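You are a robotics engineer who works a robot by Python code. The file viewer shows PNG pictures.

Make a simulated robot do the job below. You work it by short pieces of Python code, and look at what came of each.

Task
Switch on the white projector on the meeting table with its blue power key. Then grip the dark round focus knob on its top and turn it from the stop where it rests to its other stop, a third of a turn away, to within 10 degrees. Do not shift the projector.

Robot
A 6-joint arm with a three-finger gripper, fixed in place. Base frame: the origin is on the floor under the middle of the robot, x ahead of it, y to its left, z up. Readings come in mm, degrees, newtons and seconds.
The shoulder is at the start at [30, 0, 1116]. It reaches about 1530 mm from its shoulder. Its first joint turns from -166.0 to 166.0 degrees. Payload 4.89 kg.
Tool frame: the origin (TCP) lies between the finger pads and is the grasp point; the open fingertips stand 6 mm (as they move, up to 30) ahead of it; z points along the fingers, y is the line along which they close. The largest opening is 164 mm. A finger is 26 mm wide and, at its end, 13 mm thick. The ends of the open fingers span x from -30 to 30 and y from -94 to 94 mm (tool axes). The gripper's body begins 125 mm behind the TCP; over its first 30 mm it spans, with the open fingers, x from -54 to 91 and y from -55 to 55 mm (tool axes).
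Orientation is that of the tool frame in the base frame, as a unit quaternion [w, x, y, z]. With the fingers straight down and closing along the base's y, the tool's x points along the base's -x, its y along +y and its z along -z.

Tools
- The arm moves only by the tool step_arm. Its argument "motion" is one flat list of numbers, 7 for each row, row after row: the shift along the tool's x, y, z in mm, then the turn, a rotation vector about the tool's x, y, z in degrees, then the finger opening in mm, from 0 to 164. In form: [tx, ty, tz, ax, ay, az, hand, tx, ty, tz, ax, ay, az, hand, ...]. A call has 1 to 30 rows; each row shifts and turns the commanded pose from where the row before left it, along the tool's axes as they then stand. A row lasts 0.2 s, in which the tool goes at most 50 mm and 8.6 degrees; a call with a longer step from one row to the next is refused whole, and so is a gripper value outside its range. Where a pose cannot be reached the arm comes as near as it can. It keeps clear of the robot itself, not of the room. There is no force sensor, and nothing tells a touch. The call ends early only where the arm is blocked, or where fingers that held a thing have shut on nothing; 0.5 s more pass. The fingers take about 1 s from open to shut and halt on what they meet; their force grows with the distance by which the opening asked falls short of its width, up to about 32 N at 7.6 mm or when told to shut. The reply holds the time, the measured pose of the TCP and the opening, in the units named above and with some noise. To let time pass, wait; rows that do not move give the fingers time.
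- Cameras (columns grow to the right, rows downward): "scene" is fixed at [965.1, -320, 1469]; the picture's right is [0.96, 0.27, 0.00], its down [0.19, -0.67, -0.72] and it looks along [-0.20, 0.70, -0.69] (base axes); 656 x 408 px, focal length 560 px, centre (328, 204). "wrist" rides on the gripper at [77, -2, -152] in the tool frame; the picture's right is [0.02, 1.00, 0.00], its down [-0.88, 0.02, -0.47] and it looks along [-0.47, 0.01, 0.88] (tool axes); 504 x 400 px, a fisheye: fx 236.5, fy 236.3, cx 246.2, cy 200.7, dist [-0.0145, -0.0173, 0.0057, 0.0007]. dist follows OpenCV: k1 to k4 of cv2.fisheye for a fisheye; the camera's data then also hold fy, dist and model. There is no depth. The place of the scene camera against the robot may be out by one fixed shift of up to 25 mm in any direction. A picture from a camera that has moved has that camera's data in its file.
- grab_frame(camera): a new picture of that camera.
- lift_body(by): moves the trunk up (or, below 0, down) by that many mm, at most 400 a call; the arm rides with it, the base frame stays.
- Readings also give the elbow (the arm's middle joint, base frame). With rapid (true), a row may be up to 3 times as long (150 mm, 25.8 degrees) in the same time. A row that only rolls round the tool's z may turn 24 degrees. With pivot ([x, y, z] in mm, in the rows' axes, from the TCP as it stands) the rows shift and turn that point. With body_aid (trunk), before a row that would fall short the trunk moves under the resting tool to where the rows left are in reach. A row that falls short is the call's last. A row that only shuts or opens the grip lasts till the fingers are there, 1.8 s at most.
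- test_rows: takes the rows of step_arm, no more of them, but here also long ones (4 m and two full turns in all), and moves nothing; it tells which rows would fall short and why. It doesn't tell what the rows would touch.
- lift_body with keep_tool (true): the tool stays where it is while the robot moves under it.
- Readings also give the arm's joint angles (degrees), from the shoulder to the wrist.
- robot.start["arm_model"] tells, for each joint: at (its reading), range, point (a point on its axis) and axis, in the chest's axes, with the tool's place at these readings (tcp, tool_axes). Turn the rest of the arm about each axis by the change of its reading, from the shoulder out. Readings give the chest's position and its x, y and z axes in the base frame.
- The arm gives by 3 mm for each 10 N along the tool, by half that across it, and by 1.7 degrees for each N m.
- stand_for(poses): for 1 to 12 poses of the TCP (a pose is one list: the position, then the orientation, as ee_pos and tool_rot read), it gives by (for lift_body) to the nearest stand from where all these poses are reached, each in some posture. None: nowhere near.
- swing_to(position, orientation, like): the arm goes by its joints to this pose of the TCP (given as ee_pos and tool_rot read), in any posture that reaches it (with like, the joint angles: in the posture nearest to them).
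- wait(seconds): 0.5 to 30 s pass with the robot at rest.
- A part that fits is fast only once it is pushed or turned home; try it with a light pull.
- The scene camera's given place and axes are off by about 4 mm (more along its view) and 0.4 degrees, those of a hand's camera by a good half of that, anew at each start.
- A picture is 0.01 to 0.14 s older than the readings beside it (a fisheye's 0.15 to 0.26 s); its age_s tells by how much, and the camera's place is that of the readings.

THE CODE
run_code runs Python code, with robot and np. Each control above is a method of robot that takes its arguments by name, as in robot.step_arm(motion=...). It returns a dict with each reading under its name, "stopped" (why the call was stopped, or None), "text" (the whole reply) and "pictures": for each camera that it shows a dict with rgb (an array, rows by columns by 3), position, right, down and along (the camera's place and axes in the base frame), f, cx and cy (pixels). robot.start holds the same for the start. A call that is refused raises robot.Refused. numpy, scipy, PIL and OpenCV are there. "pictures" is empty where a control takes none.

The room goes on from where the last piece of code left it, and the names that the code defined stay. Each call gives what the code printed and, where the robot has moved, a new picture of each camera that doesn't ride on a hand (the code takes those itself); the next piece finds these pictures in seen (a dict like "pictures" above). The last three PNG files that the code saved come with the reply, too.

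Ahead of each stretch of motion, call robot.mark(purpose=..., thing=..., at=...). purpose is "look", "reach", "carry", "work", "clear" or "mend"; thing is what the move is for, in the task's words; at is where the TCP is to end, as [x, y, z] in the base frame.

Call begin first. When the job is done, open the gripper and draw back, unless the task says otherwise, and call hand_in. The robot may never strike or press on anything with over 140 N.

Request:
begin()

```text
The code runs in /workdir/runs/start0.
t: 0.0
ee_pos: [724.1, -79.6, 1006.8]
tool_rot: [-0.001, 0.0, 1.0, 0.0]
opening: 163.7
joint angles: [6.5, 19.3, 0.0, 132.7, 0.0, 90.0, -6.6]
elbow: [221.6, -22.8, 1673.9]
trunk travel left (down, up): [-163.0, 227.0]
chest position: [0.5, 0.2, 1117.0]
chest axes: [[1.0, 0.0004, 0.0], [-0.0004, 1.0, 0.0], [0.0, 0.0, 1.0]]
at 0 s; pictures: scene
```

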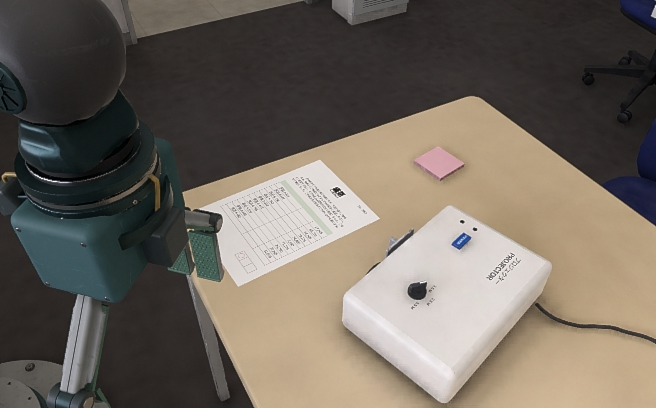

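```python
from PIL import Image
import cv2
print(robot.start.keys())
print(robot.start['text'])
print(robot.start['arm_model'])
s=robot.grab_frame(camera='scene'); w=robot.grab_frame(camera='wrist')
for r in (s,w):
    for k,p in r['pictures'].items():
        print(k,{a:b for a,b in p.items() if a!='rgb'})
S0=s['pictures']['scene'];W0=w['pictures']['wrist']
Image.fromarray(S0['rgb']).crop((320,180,580,408)).resize((1300,1140),Image.BICUBIC).save('s0.png')
Image.fromarray(W0['rgb']).resize((1008,800),Image.BICUBIC).save('w0.png')
```

```text
dict_keys(['stopped', 'text', 't', 'ee_pos', 'tool_rot', 'opening', 'joint angles', 'elbow', 'trunk travel left (down, up)', 'chest position', 'chest axes', 'pictures', 'arm_model'])
t: 0.0
ee_pos: [724.1, -79.6, 1006.8]
tool_rot: [-0.001, 0.0, 1.0, 0.0]
opening: 163.7
joint angles: [6.5, 19.3, 0.0, 132.7, 0.0, 90.0, -6.6]
elbow: [221.6, -22.8, 1673.9]
trunk travel left (down, up): [-163.0, 227.0]
chest position: [0.5, 0.2, 1117.0]
chest axes: [[1.0, 0.0004, 0.0], [-0.0004, 1.0, 0.0], [0.0, 0.0, 1.0]]
{'at': [6.53, 19.28, 0.0, 132.69, 0.0, 90.0, -6.55], 'range': [[-164.0, 164.0], [-52.0, 84.0], [0.0, 0.0], [28.0, 167.0], [-164.0, 164.0], [-115.0, 115.0], [-172.0, 172.0]], 'point': [[30.0, 0.0, -178.0], [30.0, 0.0, 0.0], [88.4, -6.7, 167.9], [224.5, -22.3, 559.6], [624.1, -68.0, 188.5], [723.4, -79.4, 188.5], [723.4, -79.4, 123.5]], 'axis': [[0.0, 0.0, -1.0], [0.0, 0.0, 0.0], [0.0, 0.0, 0.0], [0.0, 0.0, 0.0], [0.9935, -0.1137, 0.0], [0.1137, 0.9935, 0.0], [0.0, 0.0, -1.0]], 'slides': [False, False, False, False, False, False, False], 'tcp': [723.4, -79.4, -108.5], 'tool_axes': [[-1.0, -0.0004, 0.0], [-0.0004, 1.0, 0.0], [0.0, 0.0, -1.0]]}
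scene {'position': array([ 965.1, -320. , 1469. ]), 'right': array([0.9621, 0.2728, 0.    ]), 'down': array([ 0.1886, -0.6651, -0.7226]), 'along': array([-0.1971,  0.6952, -0.6913]), 'f': 560.5, 'cx': 328.0, 'cy': 204.0, 'age_s': 0.024}
wrist {'position': array([ 647. ,  -80.7, 1160.5]), 'right': array([-2.280e-02,  9.998e-01, -7.000e-04]), 'down': array([0.8802, 0.0205, 0.4743]), 'along': array([ 0.4742,  0.0102, -0.8804]), 'f': 236.5, 'cx': 246.2, 'cy': 200.7, 'fy': 236.3, 'dist': array([-0.0145, -0.0173,  0.0057,  0.0007]), 'model': 'fisheye', 'age_s': 0.241}
at 0 s; pictures: s0.png, w0.png
```

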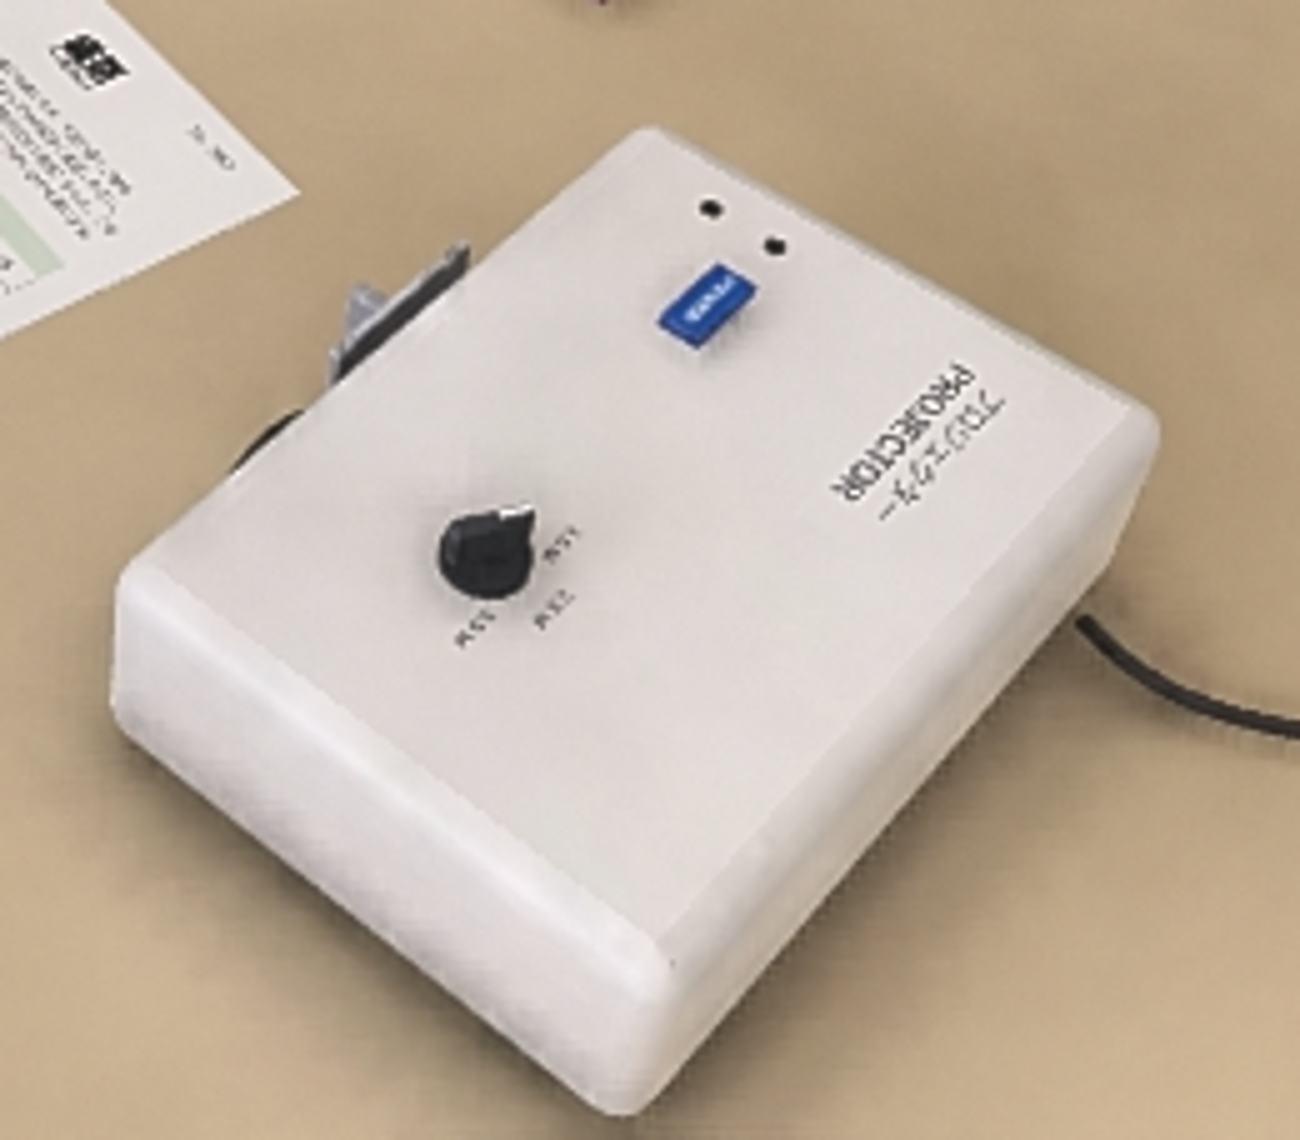

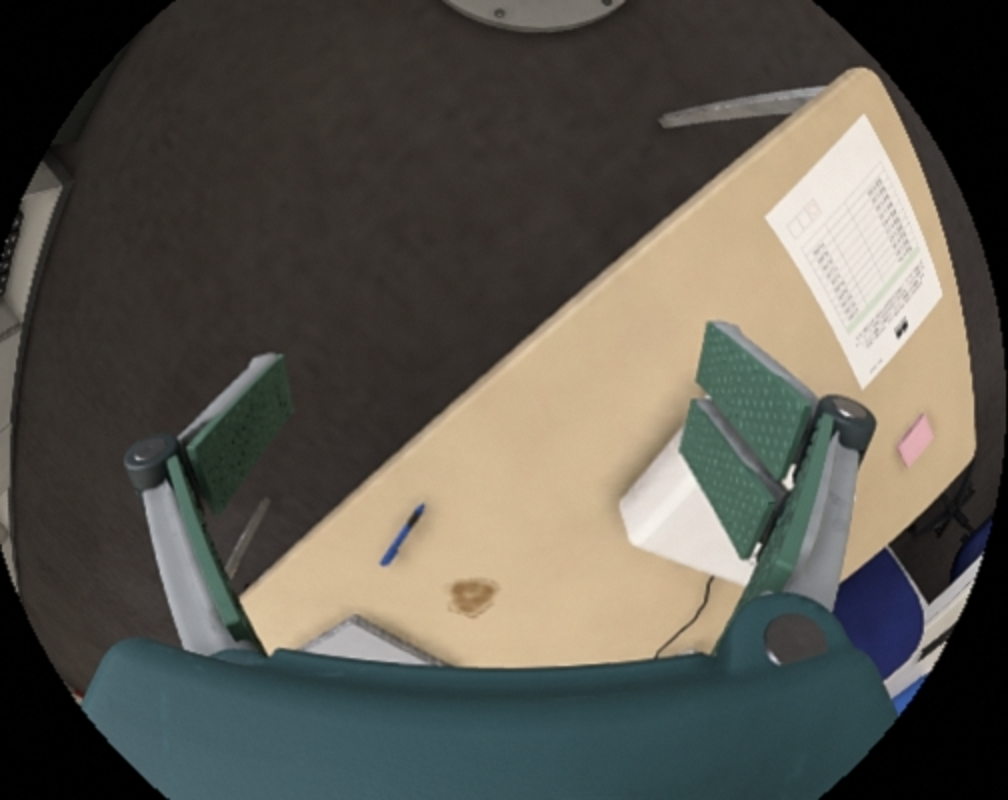

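```python
from scipy.spatial.transform import Rotation as Rot
def ray(P,u,v):
    if P.get('model')=='fisheye':
        K=np.array([[P['f'],0,P['cx']],[0,P['fy'],P['cy']],[0,0,1]])
        x=(u-P['cx'])/P['f'];y=(v-P['cy'])/P['fy'];td=np.hypot(x,y);t=td;k=P['dist']
        for _ in range(30): t=td/(1+k[0]*t**2+k[1]*t**4+k[2]*t**6+k[3]*t**8)
        c=np.array([np.sin(t)*x/td,np.sin(t)*y/td,np.cos(t)])
    else: c=np.array([(u-P['cx'])/P['f'],(v-P['cy'])/P['f'],1])
    d=c[0]*P['right']+c[1]*P['down']+c[2]*P['along']
    return np.array(P['position'],float),d/np.linalg.norm(d)
def proj(P,X):
    d=np.array(X,float)-P['position'];c=np.array([d@P['right'],d@P['down'],d@P['along']])
    if P.get('model')=='fisheye':
        r=np.hypot(c[0],c[1]);t=np.arctan2(r,c[2]);k=P['dist'];td=t*(1+k[0]*t**2+k[1]*t**4+k[2]*t**6+k[3]*t**8)
        return np.array([P['cx']+P['f']*td*c[0]/r,P['cy']+P['fy']*td*c[1]/r])
    return np.array([P['cx']+P['f']*c[0]/c[2],P['cy']+P['f']*c[1]/c[2]])
def tri(*rs):
    A=np.zeros((3,3));b=np.zeros(3)
    for o,d in rs:
        M=np.eye(3)-np.outer(d,d);A+=M;b+=M@o
    X=np.linalg.solve(A,b)
    return X.round(1),[round(float(np.linalg.norm(np.cross(X-o,d))),1) for o,d in rs]
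def onz(P,u,v,z):
    o,d=ray(P,u,v);return (o+d*(z-o[2])/d[2]).round(1)
for n,a,b in [('p1',(379.5,218.3),(863,388)),('p2',(320,160),(942,294)),('p3',(238,286),(766,217)),('st',(439,161),(916,440)),('tc',(474,96),(974,455)),('pc',(320+130/5,180+570/5),(682,430)),('pc2',(320+665/5,180+975/5),(630,540)),('pc3',(320+620/5,180+1110/5),(620,503))]:
    print(n,tri(ray(S0,*a),ray(W0,b[0]/2,b[1]/2)))
for z in (780,800,820,840):
    print(z,onz(S0,461.4,240.8,z),onz(S0,417.5,289,z))
```

```text
p1 (array([854.5, 428.6, 714.7]), [0.8, 0.8])
p2 (array([697.1, 563. , 715.7]), [0.3, 0.3])
p3 (array([662.4, 197.7, 724.3]), [0.0, 0.0])
st (array([940.4, 622.5, 719.8]), [0.2, 0.2])
tc (array([987.2, 904.7, 716.7]), [3.4, 3.4])
pc (array([856.2, 110.7, 843.6]), [26.3, 26.3])
pc2 (array([1020. ,   85.7,  794.3]), [3.1, 3.1])
pc3 (array([1018.9,   84.8,  727.7]), [0.1, 0.1])
780 [1006.4  348.2  780. ] [952.3 228.8 780. ]
800 [1005.2  328.8  800. ] [952.7 212.9 800. ]
820 [1004.   309.4  820. ] [953.  196.9 820. ]
840 [1002.8  290.   840. ] [953.4 181.  840. ]
at 0 s; pictures: none, as the robot has not moved
```

```python
def Rq(q): return Rot.from_quat([q[1],q[2],q[3],q[0]])
RD=Rot.from_matrix(np.diag([-1.,1,-1]))
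def Ryaw(a): return Rot.from_euler('z',a,degrees=True)*RD
cmd={'p':np.array(robot.start['ee_pos'],float),'R':Rq(robot.start['tool_rot']),'h':164.}
def rows_from(poses,start=None):
    c=start or cmd;p,R=c['p'],c['R'];out=[]
    for (p2,R2,h) in poses:
        out+=list(R.inv().apply(np.array(p2)-p))+list((R.inv()*R2).as_rotvec(degrees=True))+[h]
        p,R=np.array(p2,float),R2
    return [float(x) for x in out]
def ease(t): return t*t*(3-2*t)
def line(p1,R1,h1,n,start=None,hf=None):
    c=start or cmd;rv=(c['R'].inv()*R1).as_rotvec();o=[]
    for i in range(1,n+1):
        s=ease(i/n)
        o.append((c['p']+s*(np.array(p1,float)-c['p']),c['R']*Rot.from_rotvec(rv*s),h1 if hf is None else hf(i/n)))
    return o
def go(poses,**k):
    r=robot.step_arm(motion=rows_from(poses),**k)
    cmd.update(p=np.array(poses[-1][0],float),R=poses[-1][1],h=poses[-1][2])
    print(r['text']);print('cmd',cmd['p'].round(1),'err',(np.array(r['ee_pos'])-cmd['p']).round(1),(Rq(r['tool_rot'])*cmd['R'].inv()).as_rotvec(degrees=True).round(2),r['stopped'])
    return r
def pic(c): return robot.grab_frame(camera=c)['pictures'][c]
def save(P,name,box=None,k=2):
    im=Image.fromarray(P['rgb'])
    if box: im=im.crop(box)
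    im.resize((im.width*k,im.height*k),Image.BICUBIC).save(name)
a=onz(S0,320+665/5,180+965/5,805);b=onz(S0,320+1155/5,180+420/5,805);print(a,b,np.degrees(np.arctan2(*(b-a)[1::-1])))
a=onz(S0,320+484/5,180+547/5,822);b=onz(S0,320+530/5,180+508/5,822);print(a,b,np.degrees(np.arctan2(*(b-a)[1::-1])))
ps=line([948,238,935],Ryaw(60),164,14)
print(robot.test_rows(motion=rows_from(ps+[([1005,322,830],Ryaw(60),0),([952,200,830],Ryaw(66),0),([952,200,830],Ryaw(-60),0)]))['text'])
```

```text
[1019.4   85.7  805. ] [1142.9  312.8  805. ] 61.462064359394915
[952.2 194.3 822. ] [962.8 212.1 822. ] 59.22596389875199
every row is in reach
at 0 s; pictures: scene
```

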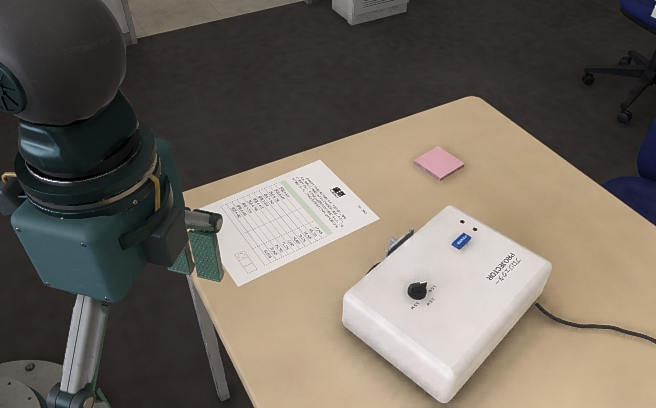

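```python
robot.mark(purpose='reach',thing='blue power key',at=[1005,322,840])
r=go(line([955,245,925],Ryaw(61),164,14))
W1=pic('wrist');S1=pic('scene')
save(W1,'w1.png',k=3)
```

```text
t: 3.3
ee_pos: [954.1, 246.2, 926.1]
tool_rot: [-0.001, -0.506, 0.862, -0.001]
opening: 164.2
joint angles: [-15.0, 44.1, 0.0, 125.6, -0.2, 90.1, -45.9]
elbow: [430.3, 106.9, 1540.2]
joints allow a turn about the tool's z of: [210.0, -120.0]
trunk travel left (down, up): [-163.0, 227.0]
chest position: [0.5, 0.1, 1117.0]
chest axes: [[1.0, 0.0001, 0.0], [-0.0001, 1.0, 0.0001], [0.0, -0.0001, 1.0]]
cmd [955. 245. 925.] err [-0.9  1.2  1.1] [-0.16  0.04 -0.17] None
at 3 s; pictures: scene, w1.png
```

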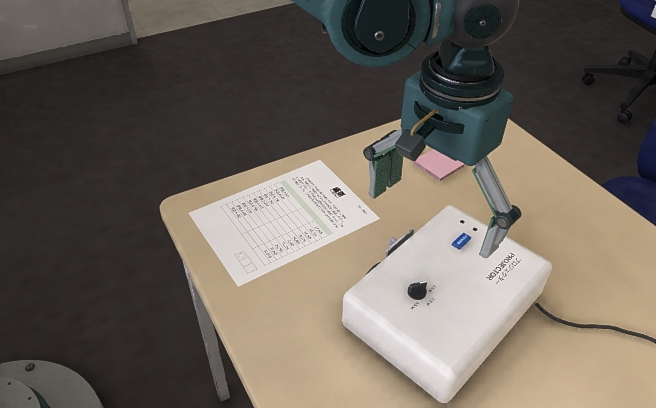

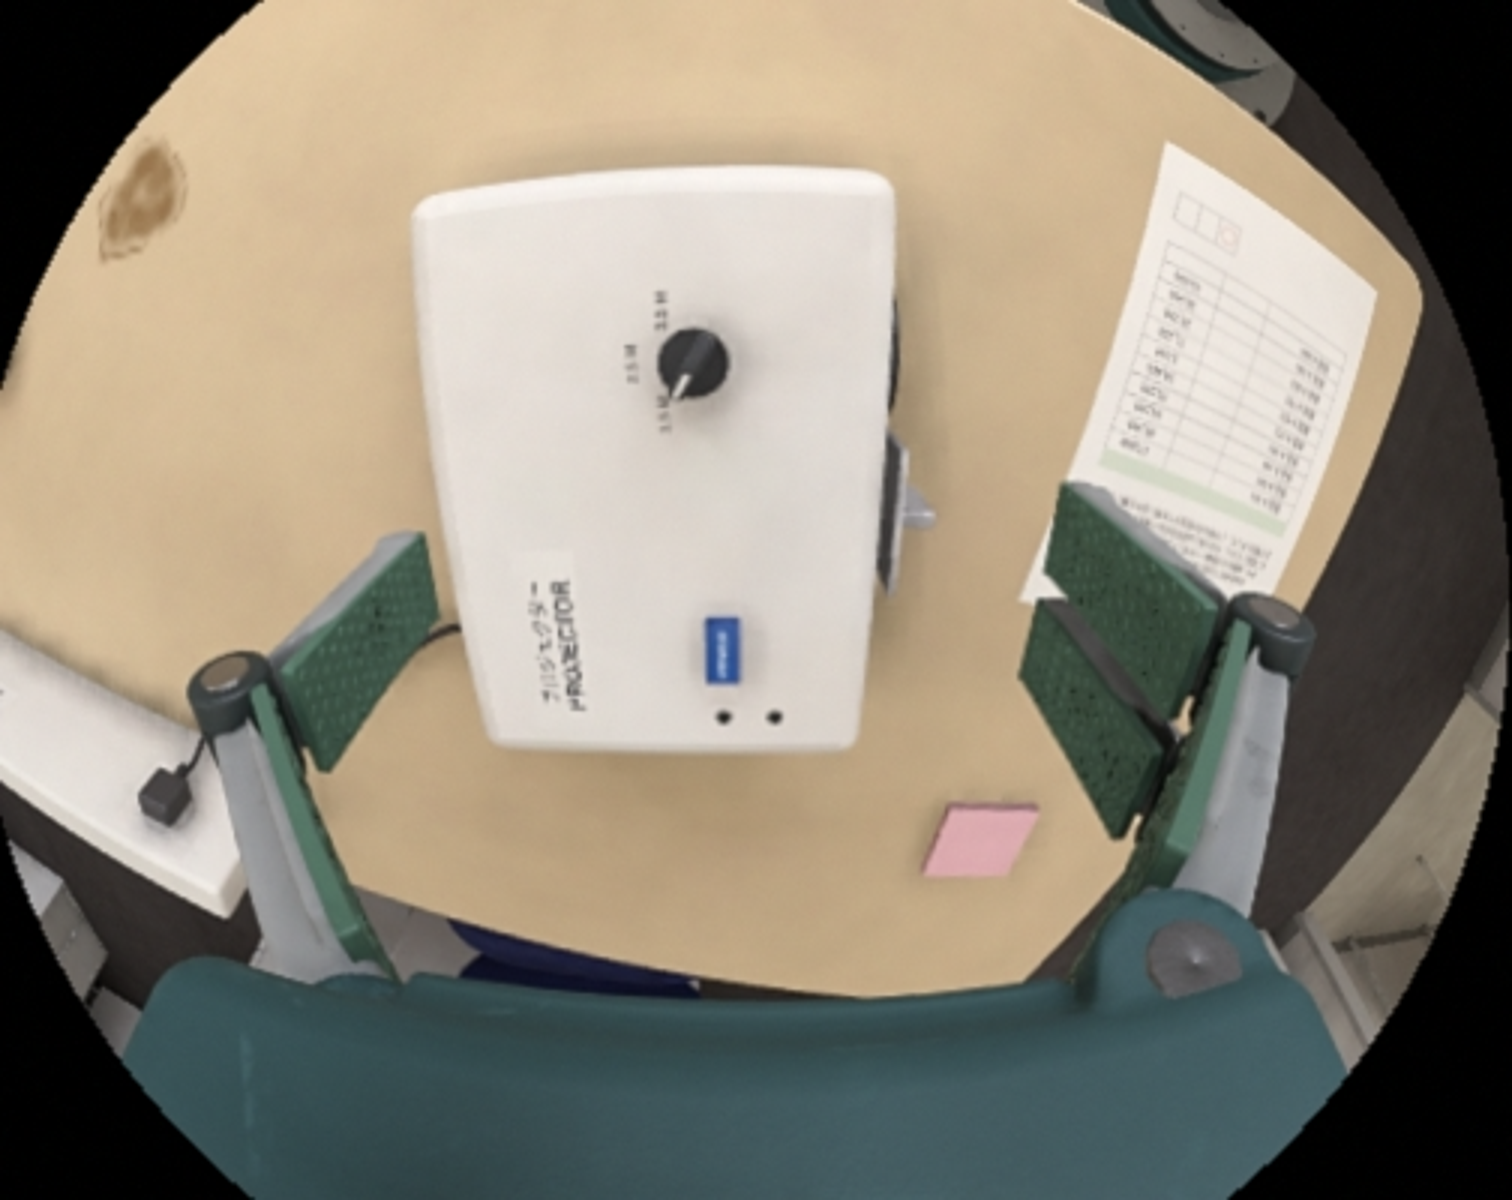

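```python
def avg(c,n=6):
    L=[pic(c) for _ in range(n)];P=dict(L[0]);P['rgb']=np.mean([p['rgb'].astype(float) for p in L],0).round().astype(np.uint8)
    for k in ('position','right','down','along'): P[k]=np.mean([p[k] for p in L],0)
    return P
W1=avg('wrist');S1=avg('scene')
save(W1,'w1.png',(195,85,295,255),8)
save(S1,'s1.png',(395,210,495,320),10)
print(W1['position'])
```

```text
[ 918.6  178.5 1079.4]
at 3 s; pictures: w1.png, s1.png
```

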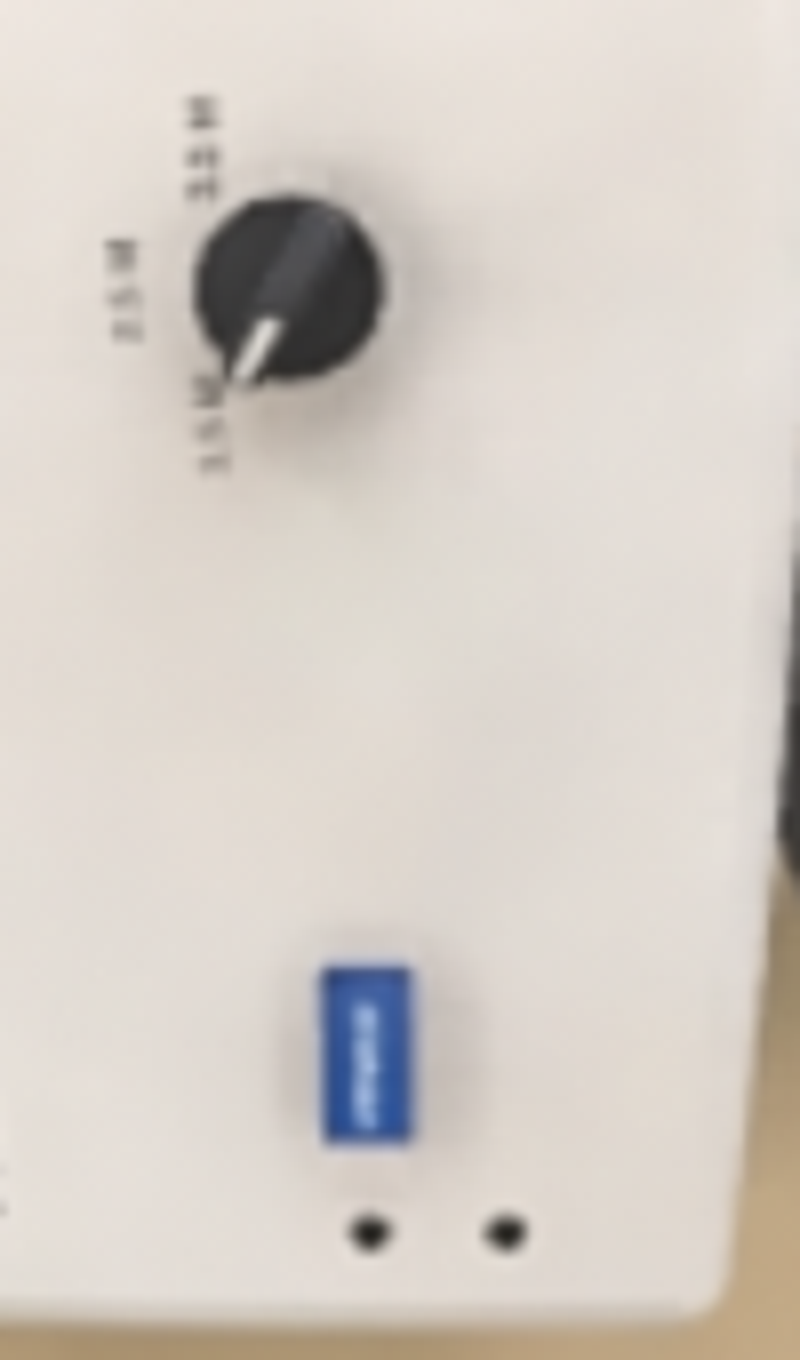

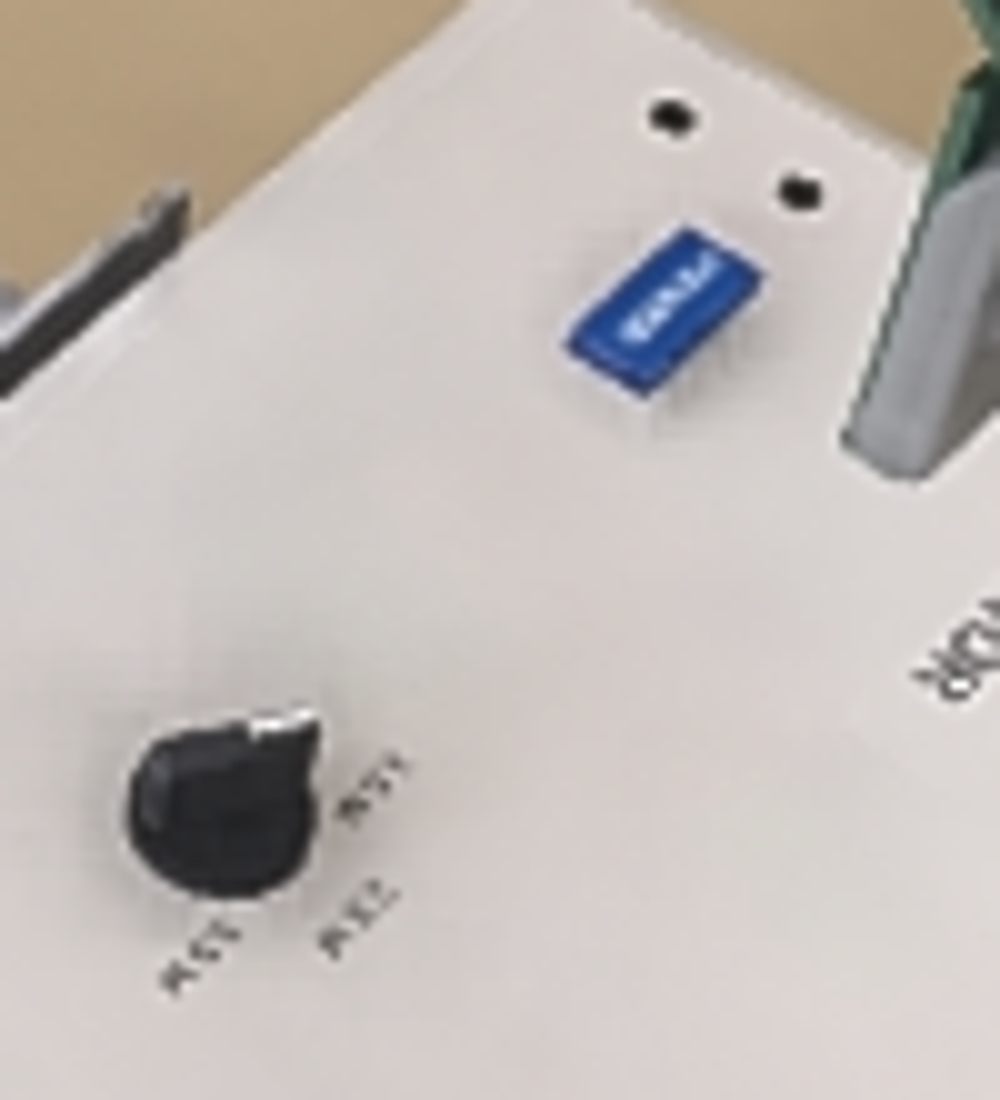

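```python
from scipy.optimize import least_squares
w8=lambda x,y:(195+x/8,85+y/8); s10=lambda x,y:(395+x/10,210+y/10)
obs={
 'led1':[('W1',w8(370,1232)),('S',s10(800,192))],
 'led2':[('W1',w8(506,1232)),('S',s10(672,117))],
 'keytxt':[('W1',w8(366,1066)),('S',s10(668,299))],
 'l15':[('W1',w8(212,425)),('S',s10(373,790))],
 'l25':[('W1',w8(124,290)),('S',s10(358,918))],
 'l35':[('W1',w8(203,148)),('S',s10(202,958))],
 'ptr':[('W1',w8(255,351)),('S',s10(282,722))],
 'p1':[('S',(379.5,218.3)),('W0',(863/2,388/2)),('W1',(1019/3,601/3))],
 'p3':[('S',(238,286.5)),('W0',(766/2,217/2)),('W1',(1166/3,141/3))],
 'p4':[('S',(188.5,211.5)),('W0',(865/2,115/2)),('W1',(1378/3,292/3))],
 'p2':[('S',(320,160)),('W0',(942/2,294/2))],
 'st':[('S',(439.3,161.5)),('W0',(917/2,440/2)),('W1',(981/3,842/3))],
 'stain':[('W0',(473/2,596/2)),('W1',(142/3,200/3))],
}
cams={'S':S1,'W0':W0,'W1':W1}
def adj(P,dp,rv):
    Q=dict(P);R=Rot.from_rotvec(rv,degrees=True);Q['position']=P['position']+dp
    for k in ('right','down','along'):Q[k]=R.apply(P[k])
    return Q
def adjw(P,x):
    M=np.array([P['right'],P['down'],P['along']]).T
    return adj(P,M@x[6:9],M@x[9:12])
def BA():
    names=list(obs);X0=np.array([tri(*[ray(cams[c],*uv) for c,uv in obs[n]])[0] for n in names])
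    def cs(x): return {c:(adj(P,x[:3],x[3:6]) if c[0]=='S' else adjw(P,x)) for c,P in cams.items()}
    def f(x):
        C=cs(x);X=x[12:].reshape(-1,3);r=[x[:3]/14,x[3:6]/.4,x[6:9]/2,x[9:12]/.25]
        for n,Xi in zip(names,X):
            for c,uv in obs[n]: r.append((proj(C[c],Xi)-uv)/(.6 if n[0] in 'ps' and n!='ptr' else .3))
        return np.concatenate(r)
    o=least_squares(f,np.r_[np.zeros(12),X0.ravel()]);sd=np.sqrt(np.diag(np.linalg.inv(o.jac.T@o.jac)))
    print('cost',o.cost,o.x[:12].round(2))
    X=dict(zip(names,o.x[12:].reshape(-1,3)))
    for n,s in zip(names,sd[12:].reshape(-1,3)):print(n,X[n].round(1),s.round(1))
    return o.x[:12],X,cs(o.x)
xc,X,C=BA()
```

```text
cost 2.2411005122588925 [-3.32  1.85 -1.62  0.07 -0.48  0.13 -0.32  0.19  0.07  0.14 -0.05  0.04]
led1 [1024.6  361.9  801.7] [2.8 3.2 4.7]
led2 [1002.5  373.8  801.3] [2.6 3.5 5. ]
keytxt [1006.1  326.8  806.9] [2.5 2.6 4.5]
l15 [975.  220.2 800.8] [2.2 1.6 3.8]
l25 [976.1 195.6 801.7] [2.2 1.6 3.7]
l35 [955.5 182.8 801. ] [2.1 1.6 3.6]
ptr [960.1 210.5 823.5] [2.1 1.6 3.7]
p1 [855.9 432.8 710.2] [1.8 3.1 5. ]
p3 [662.2 203.3 714.2] [1.3 1.5 3.8]
p4 [504.8 339.9 717.7] [2.  2.  4.3]
p2 [697.5 567.5 711.1] [2.1 6.9 6.7]
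st [941.6 627.6 716.2] [2.6 6.8 6.3]
stain [1218.3  -98.   711.8] [4.7 3.5 4.2]
at 3 s; pictures: none, as the robot has not moved
```

```python
robot.mark(purpose='reach',thing='blue power key',at=[1005,328,866])
r=go(line([1005.3,326.8,865],Ryaw(61),0,8))
W2=avg('wrist');S2=avg('scene')
save(W2,'w2.png',k=3);save(S2,'s2.png',(410,150,520,270),9)
```

```text
t: 5.4
ee_pos: [1005.6, 326.4, 867.4]
tool_rot: [0.0, -0.506, 0.862, 0.001]
opening: 0.0
joint angles: [-18.5, 53.3, 0.0, 124.1, 0.1, 90.0, -42.3]
elbow: [481.3, 151.3, 1471.5]
joints allow a turn about the tool's z of: [210.0, -130.0]
trunk travel left (down, up): [-163.0, 227.0]
chest position: [0.4, 0.2, 1117.0]
chest axes: [[1.0, 0.0, 0.0001], [0.0, 1.0, 0.0], [-0.0001, 0.0, 1.0]]
cmd [1005.3  326.8  865. ] err [ 0.3 -0.4  2.4] [ 0.1   0.06 -0.17] None
at 5 s; pictures: scene, w2.png, s2.png
```

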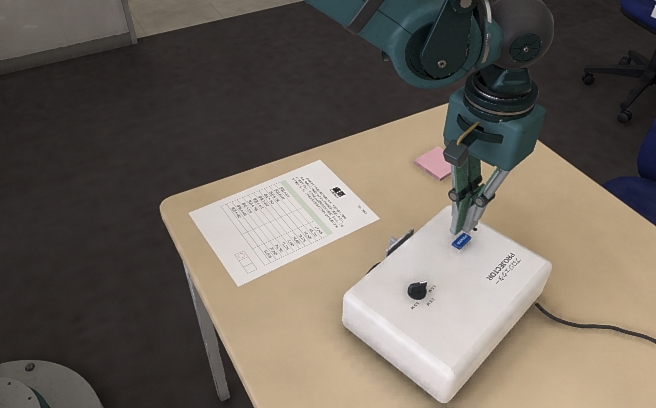

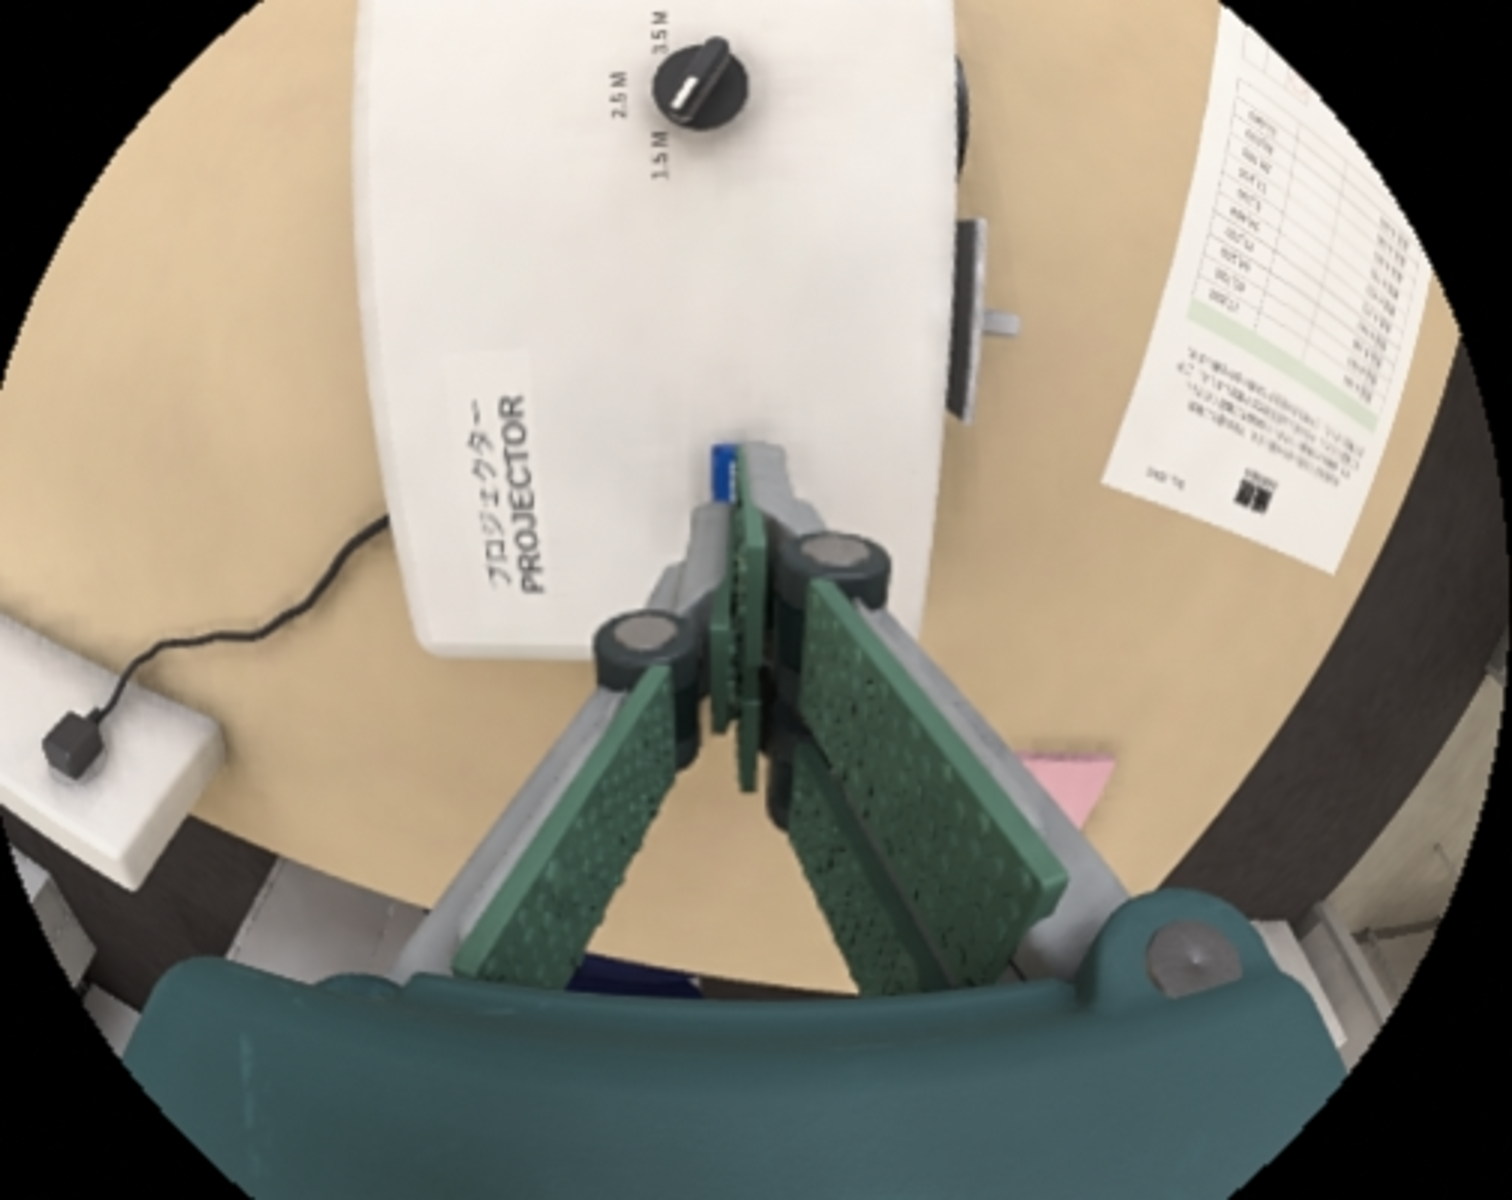

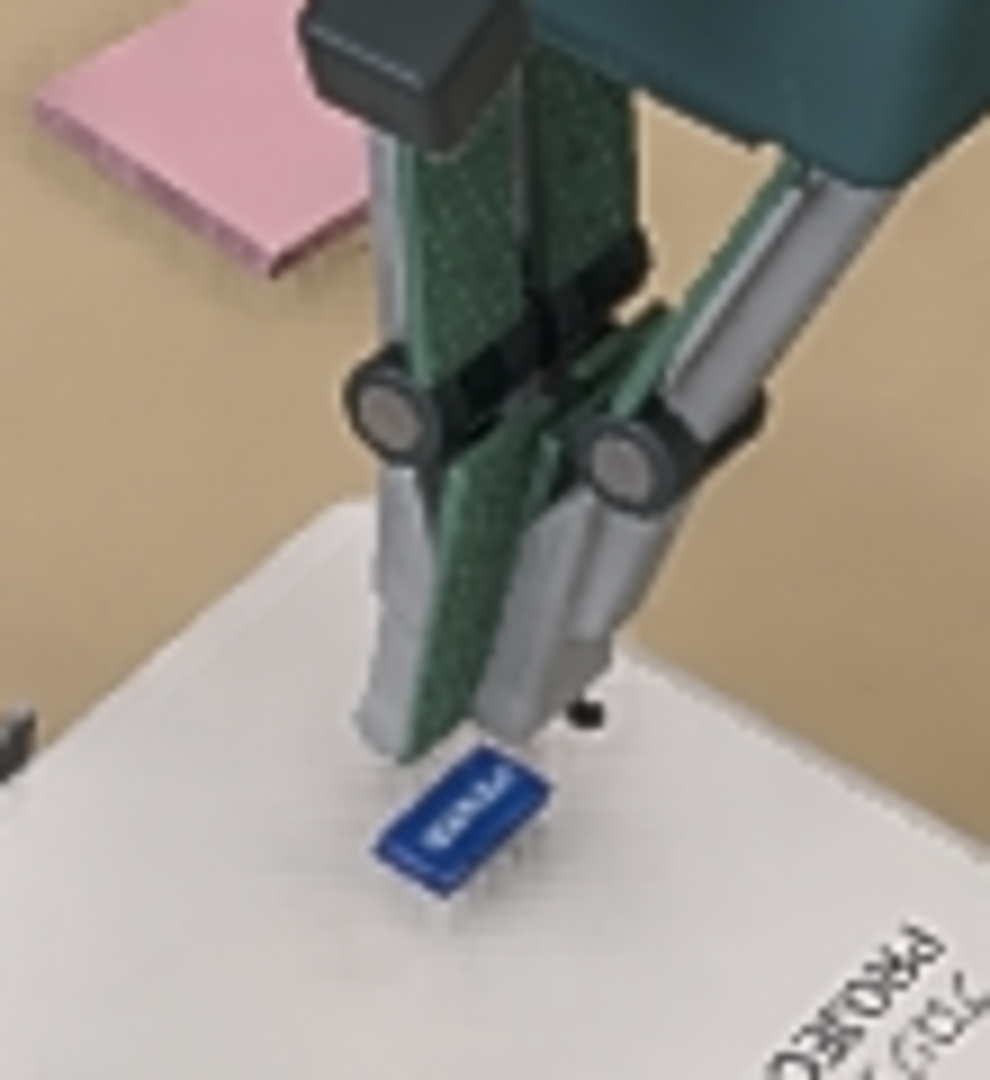

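```python
save(W2,'w2a.png',(195,0,265,70),14);save(W2,'w2b.png',(215,135,285,205),14)
print(W2['position'], robot.grab_frame(camera='wrist')['text'])
```

```text
[ 970.1  258.5 1018.8] taken
at 5 s; pictures: w2a.png, w2b.png
```

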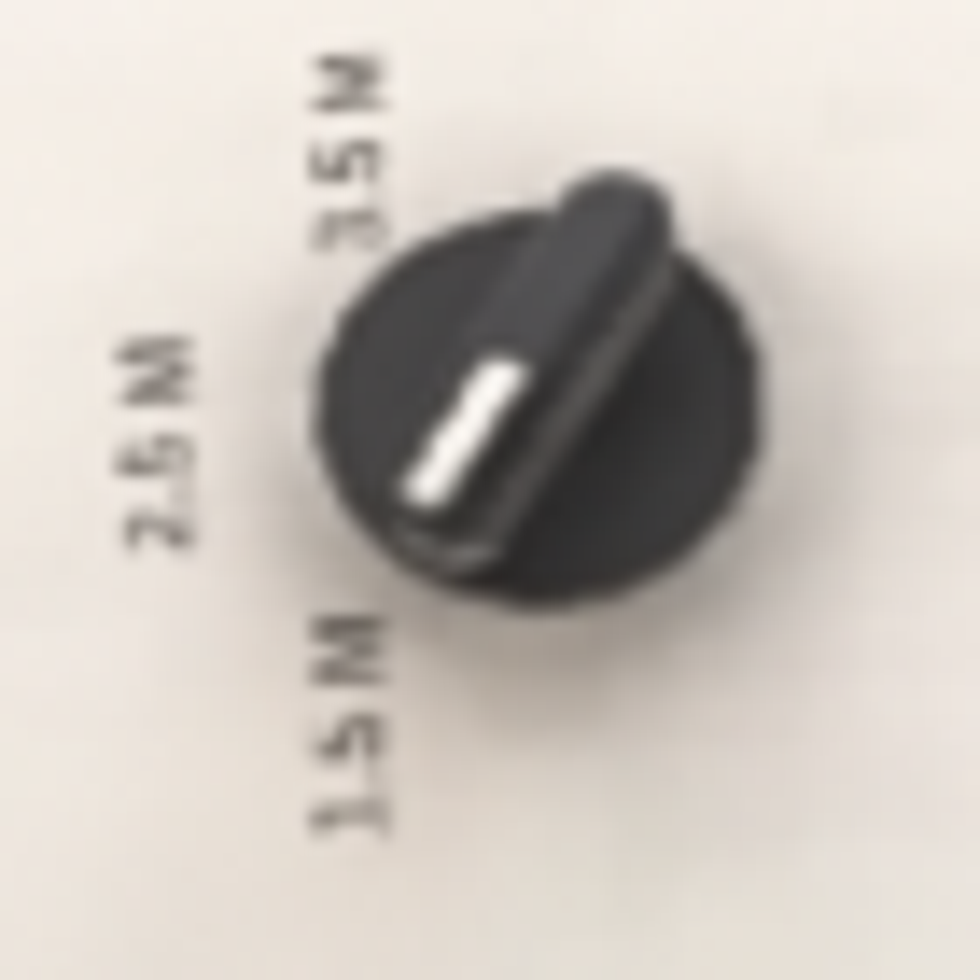

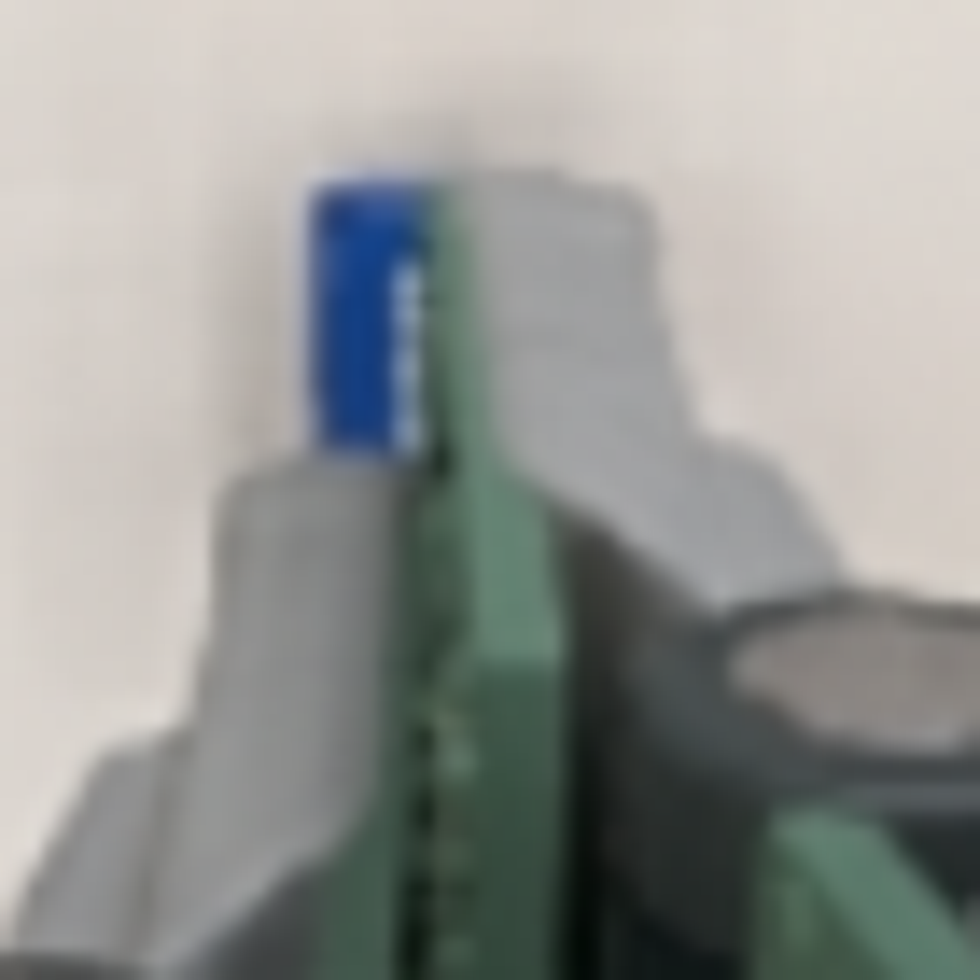

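```python
wa=lambda x,y:(195+x/14,y/14); wb=lambda x,y:(215+x/14,135+y/14); s9=lambda x,y:(410+x/9,150+y/9)
cams['W2']=W2
obs['l15'].append(('W2',wa(350,727)));obs['l25'].append(('W2',wa(157,443)));obs['l35'].append(('W2',wa(349,152)));obs['ptr'].append(('W2',wa(464,433)))
obs['p1'].append(('W2',(1101/3,482/3)));obs['p2'].append(('W2',(1334/3,575/3)))
obs['tip']=[('W2',wb(425,178)),('S',s9(405,766))]
obs['kc']=[('W2',wb(308,180)),('W1',w8(320,966)),('S',s10(643,400))]
obs['w_in']=[('W2',wa(507,362)),('W1',w8(272,319)),('S',s10(248,730))]
obs['w_out']=[('W2',wa(420,503)),('W1',w8(238,383)),('S',s10(316,713))]
obs['kfar1']=[('W1',w8(323,1145)),('S',s10(766,272))]
obs['kfar2']=[('W1',w8(414,1144)),('S',s10(689,225))]
xc,X,C=BA()
g=[robot.grab_frame(camera='scene') for _ in range(3)];print(g[0].keys())
Rt=cmd['R'];tcp=W2['position']-Rt.apply([77,-2,-152]);print('tcp',tcp,'tip in tool',Rt.inv().apply(X['tip']-tcp))
for n in ('kc','kfar1','kfar2','keytxt'):print(n,Rt.inv().apply(X[n]-tcp).round(1))
o,d=ray(C['W2'],*wb(425,178));o=Rt.inv().apply(o-tcp);d=Rt.inv().apply(d);print(o+d*(30-o[0])/d[0])
o,d=ray(C['W2'],*wb(380,455));o=Rt.inv().apply(o-tcp);d=Rt.inv().apply(d);print(o+d*(13-o[0])/d[0])
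print('disc',tri(ray(C['W1'],*w8(289,287)),ray(C['W2'],*wa(538,410))))
```

```text
cost 9.785635182227018 [-6.04  0.95 -2.14  0.08 -0.39 -0.18  0.55 -0.74 -0.37  0.24 -0.22  0.3 ]
led1 [1024.3  360.4  801.3] [1.6 2.  2.9]
led2 [1002.3  372.4  801. ] [1.6 2.3 3.1]
keytxt [1005.6  325.4  806.5] [1.6 1.8 2.7]
l15 [973.9 218.7 801.1] [1.5 1.2 2.2]
l25 [974.8 194.4 801.6] [1.5 1.2 2.1]
l35 [954.2 181.6 801.1] [1.5 1.2 2.1]
ptr [959.  209.5 823.2] [1.5 1.2 2.1]
p1 [856.3 428.3 713.5] [1.4 1.8 3.4]
p3 [661.5 203.4 715.1] [1.3 1.3 3.2]
p4 [505.2 340.5 718.7] [1.9 2.  3.8]
p2 [698.7 565.  714.5] [1.8 2.6 3.6]
st [942.6 624.8 717. ] [1.8 5.5 5.2]
stain [1215.3 -100.5  712.1] [4.1 2.7 4.1]
tip [992.7 300.7 839.3] [1.5 1.4 2.4]
kc [1004.3  305.9  803.3] [1.5 1.3 2.4]
w_in [954.7 206.6 823.3] [1.5 1.2 2.1]
w_out [963.3 212.3 823.4] [1.5 1.2 2.1]
kfar1 [1020.3  336.6  805.9] [1.6 1.8 2.8]
kfar2 [1007.2  345.5  803.5] [1.6 1.9 2.9]
dict_keys(['stopped', 'text', 'taken', 'pictures'])
tcp [1005.68110134  326.81533669  866.8       ] tip in tool [29.14003146 -1.27312857 27.54941219]
kc [19.  -9.  63.5]
kfar1 [-15.6  -8.1  60.9]
kfar2 [-17.1   7.7  63.3]
keytxt [ 1.2 -0.6 60.3]
[30.         -1.39567174 24.05184262]
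[13.         -3.79373778 26.01259481]
disc (array([953.1, 205.7, 804. ]), [0.1, 0.1])
at 5 s; pictures: none, as the robot has not moved
```

```python
robot.mark(purpose='work',thing='blue power key',at=[1005,326,829])
ps=[([1004.8,326.2,z],Ryaw(61),0) for z in (859,848,838,833,830,828)]
r=go(ps)
S3=pic('scene');W3=pic('wrist')
save(W3,'w3.png',k=2);save(S3,'s3.png',(410,170,520,290),9)
```

```text
t: 6.7
ee_pos: [1004.0, 327.1, 835.5]
tool_rot: [0.0, -0.506, 0.862, 0.001]
opening: 0.0
joint angles: [-18.5, 55.2, 0.0, 126.3, 0.1, 89.9, -42.3]
elbow: [490.4, 153.2, 1455.9]
joints allow a turn about the tool's z of: [210.0, -130.0]
trunk travel left (down, up): [-163.0, 227.0]
chest position: [0.1, 0.1, 1117.1]
chest axes: [[1.0, 0.0, 0.0004], [0.0, 1.0, 0.0001], [-0.0004, -0.0001, 1.0]]
cmd [1004.8  326.2  828. ] err [-0.8  0.9  7.5] [ 0.1   0.06 -0.17] None
at 7 s; pictures: scene, w3.png, s3.png
```

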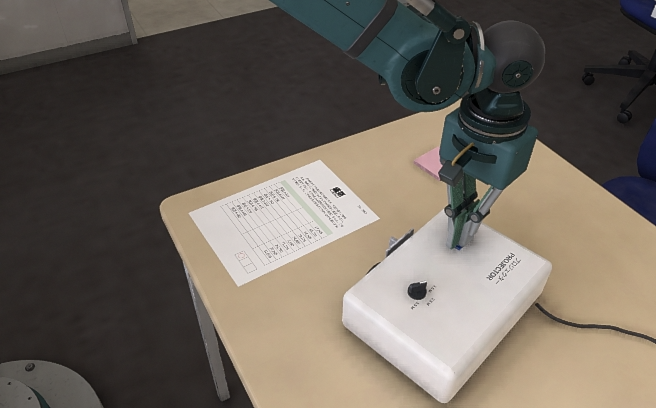

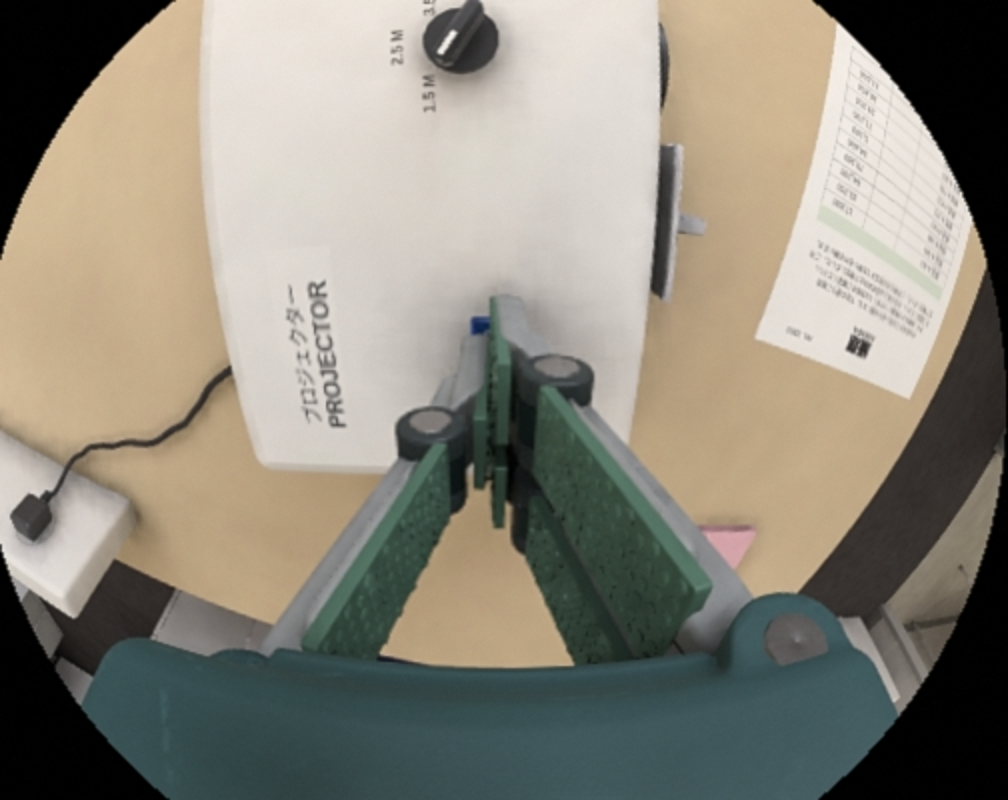

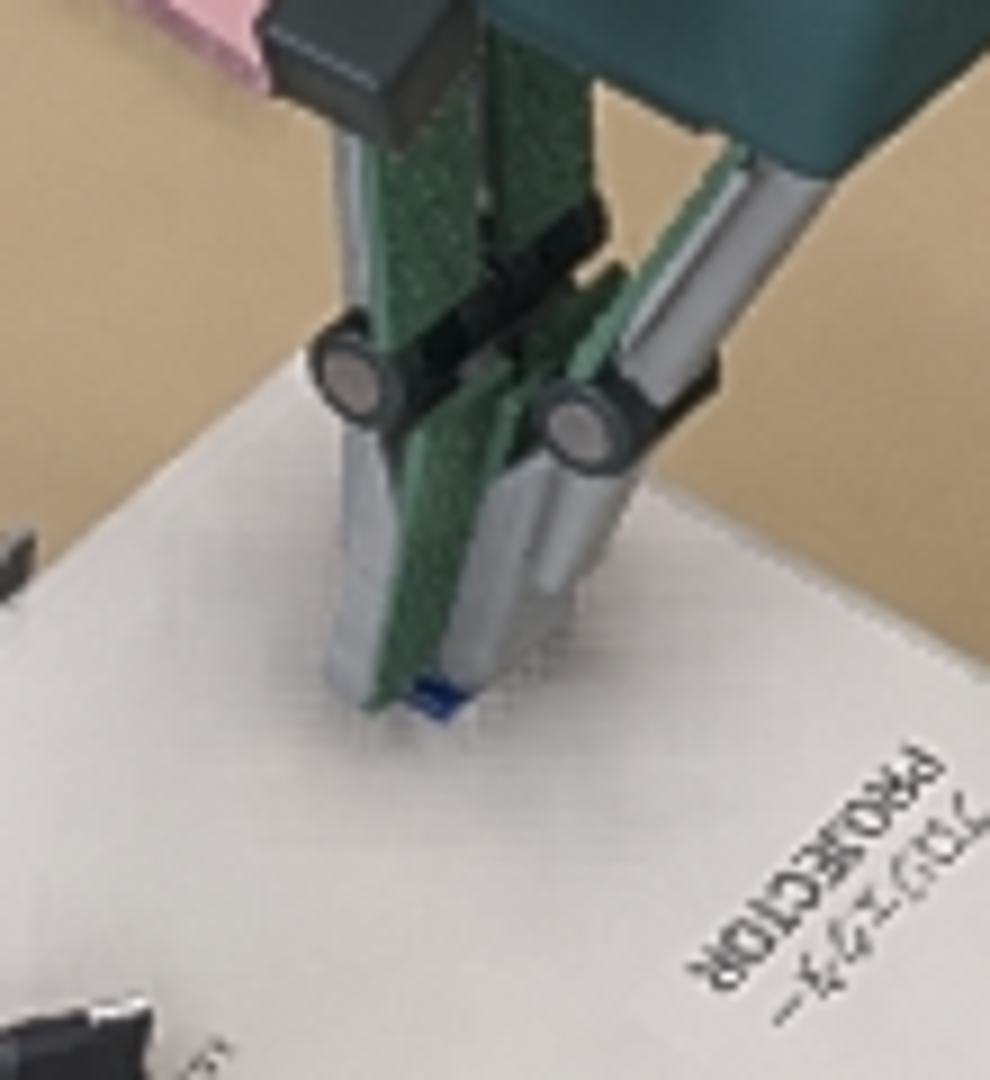

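```python
robot.mark(purpose='clear',thing='blue power key',at=[999,313,878])
ps=[([1004.8,326.2,835],Ryaw(61),0),([1004.8,326.2,850],Ryaw(61),0),([1003,322,867],Ryaw(60),0),([999,313,877],Ryaw(57),0)]
r=go(ps)
S4=pic('scene');W4=pic('wrist')
save(W4,'w4.png',k=2);save(S4,'s4.png',(410,170,520,290),9)
```

```text
t: 8.0
ee_pos: [998.1, 313.8, 879.4]
tool_rot: [0.001, -0.477, 0.879, 0.001]
opening: 0.0
joint angles: [-17.9, 51.6, 0.0, 124.3, 0.2, 89.8, -39.0]
elbow: [473.5, 142.8, 1483.4]
joints allow a turn about the tool's z of: [210.0, -130.0]
trunk travel left (down, up): [-163.0, 227.0]
chest position: [0.6, 0.2, 1116.9]
chest axes: [[1.0, 0.0, -0.0001], [0.0, 1.0, 0.0], [0.0001, 0.0, 1.0]]
cmd [999. 313. 877.] err [-0.9  0.8  2.4] [ 0.16 -0.05 -0.03] None
at 8 s; pictures: scene, w4.png, s4.png
```

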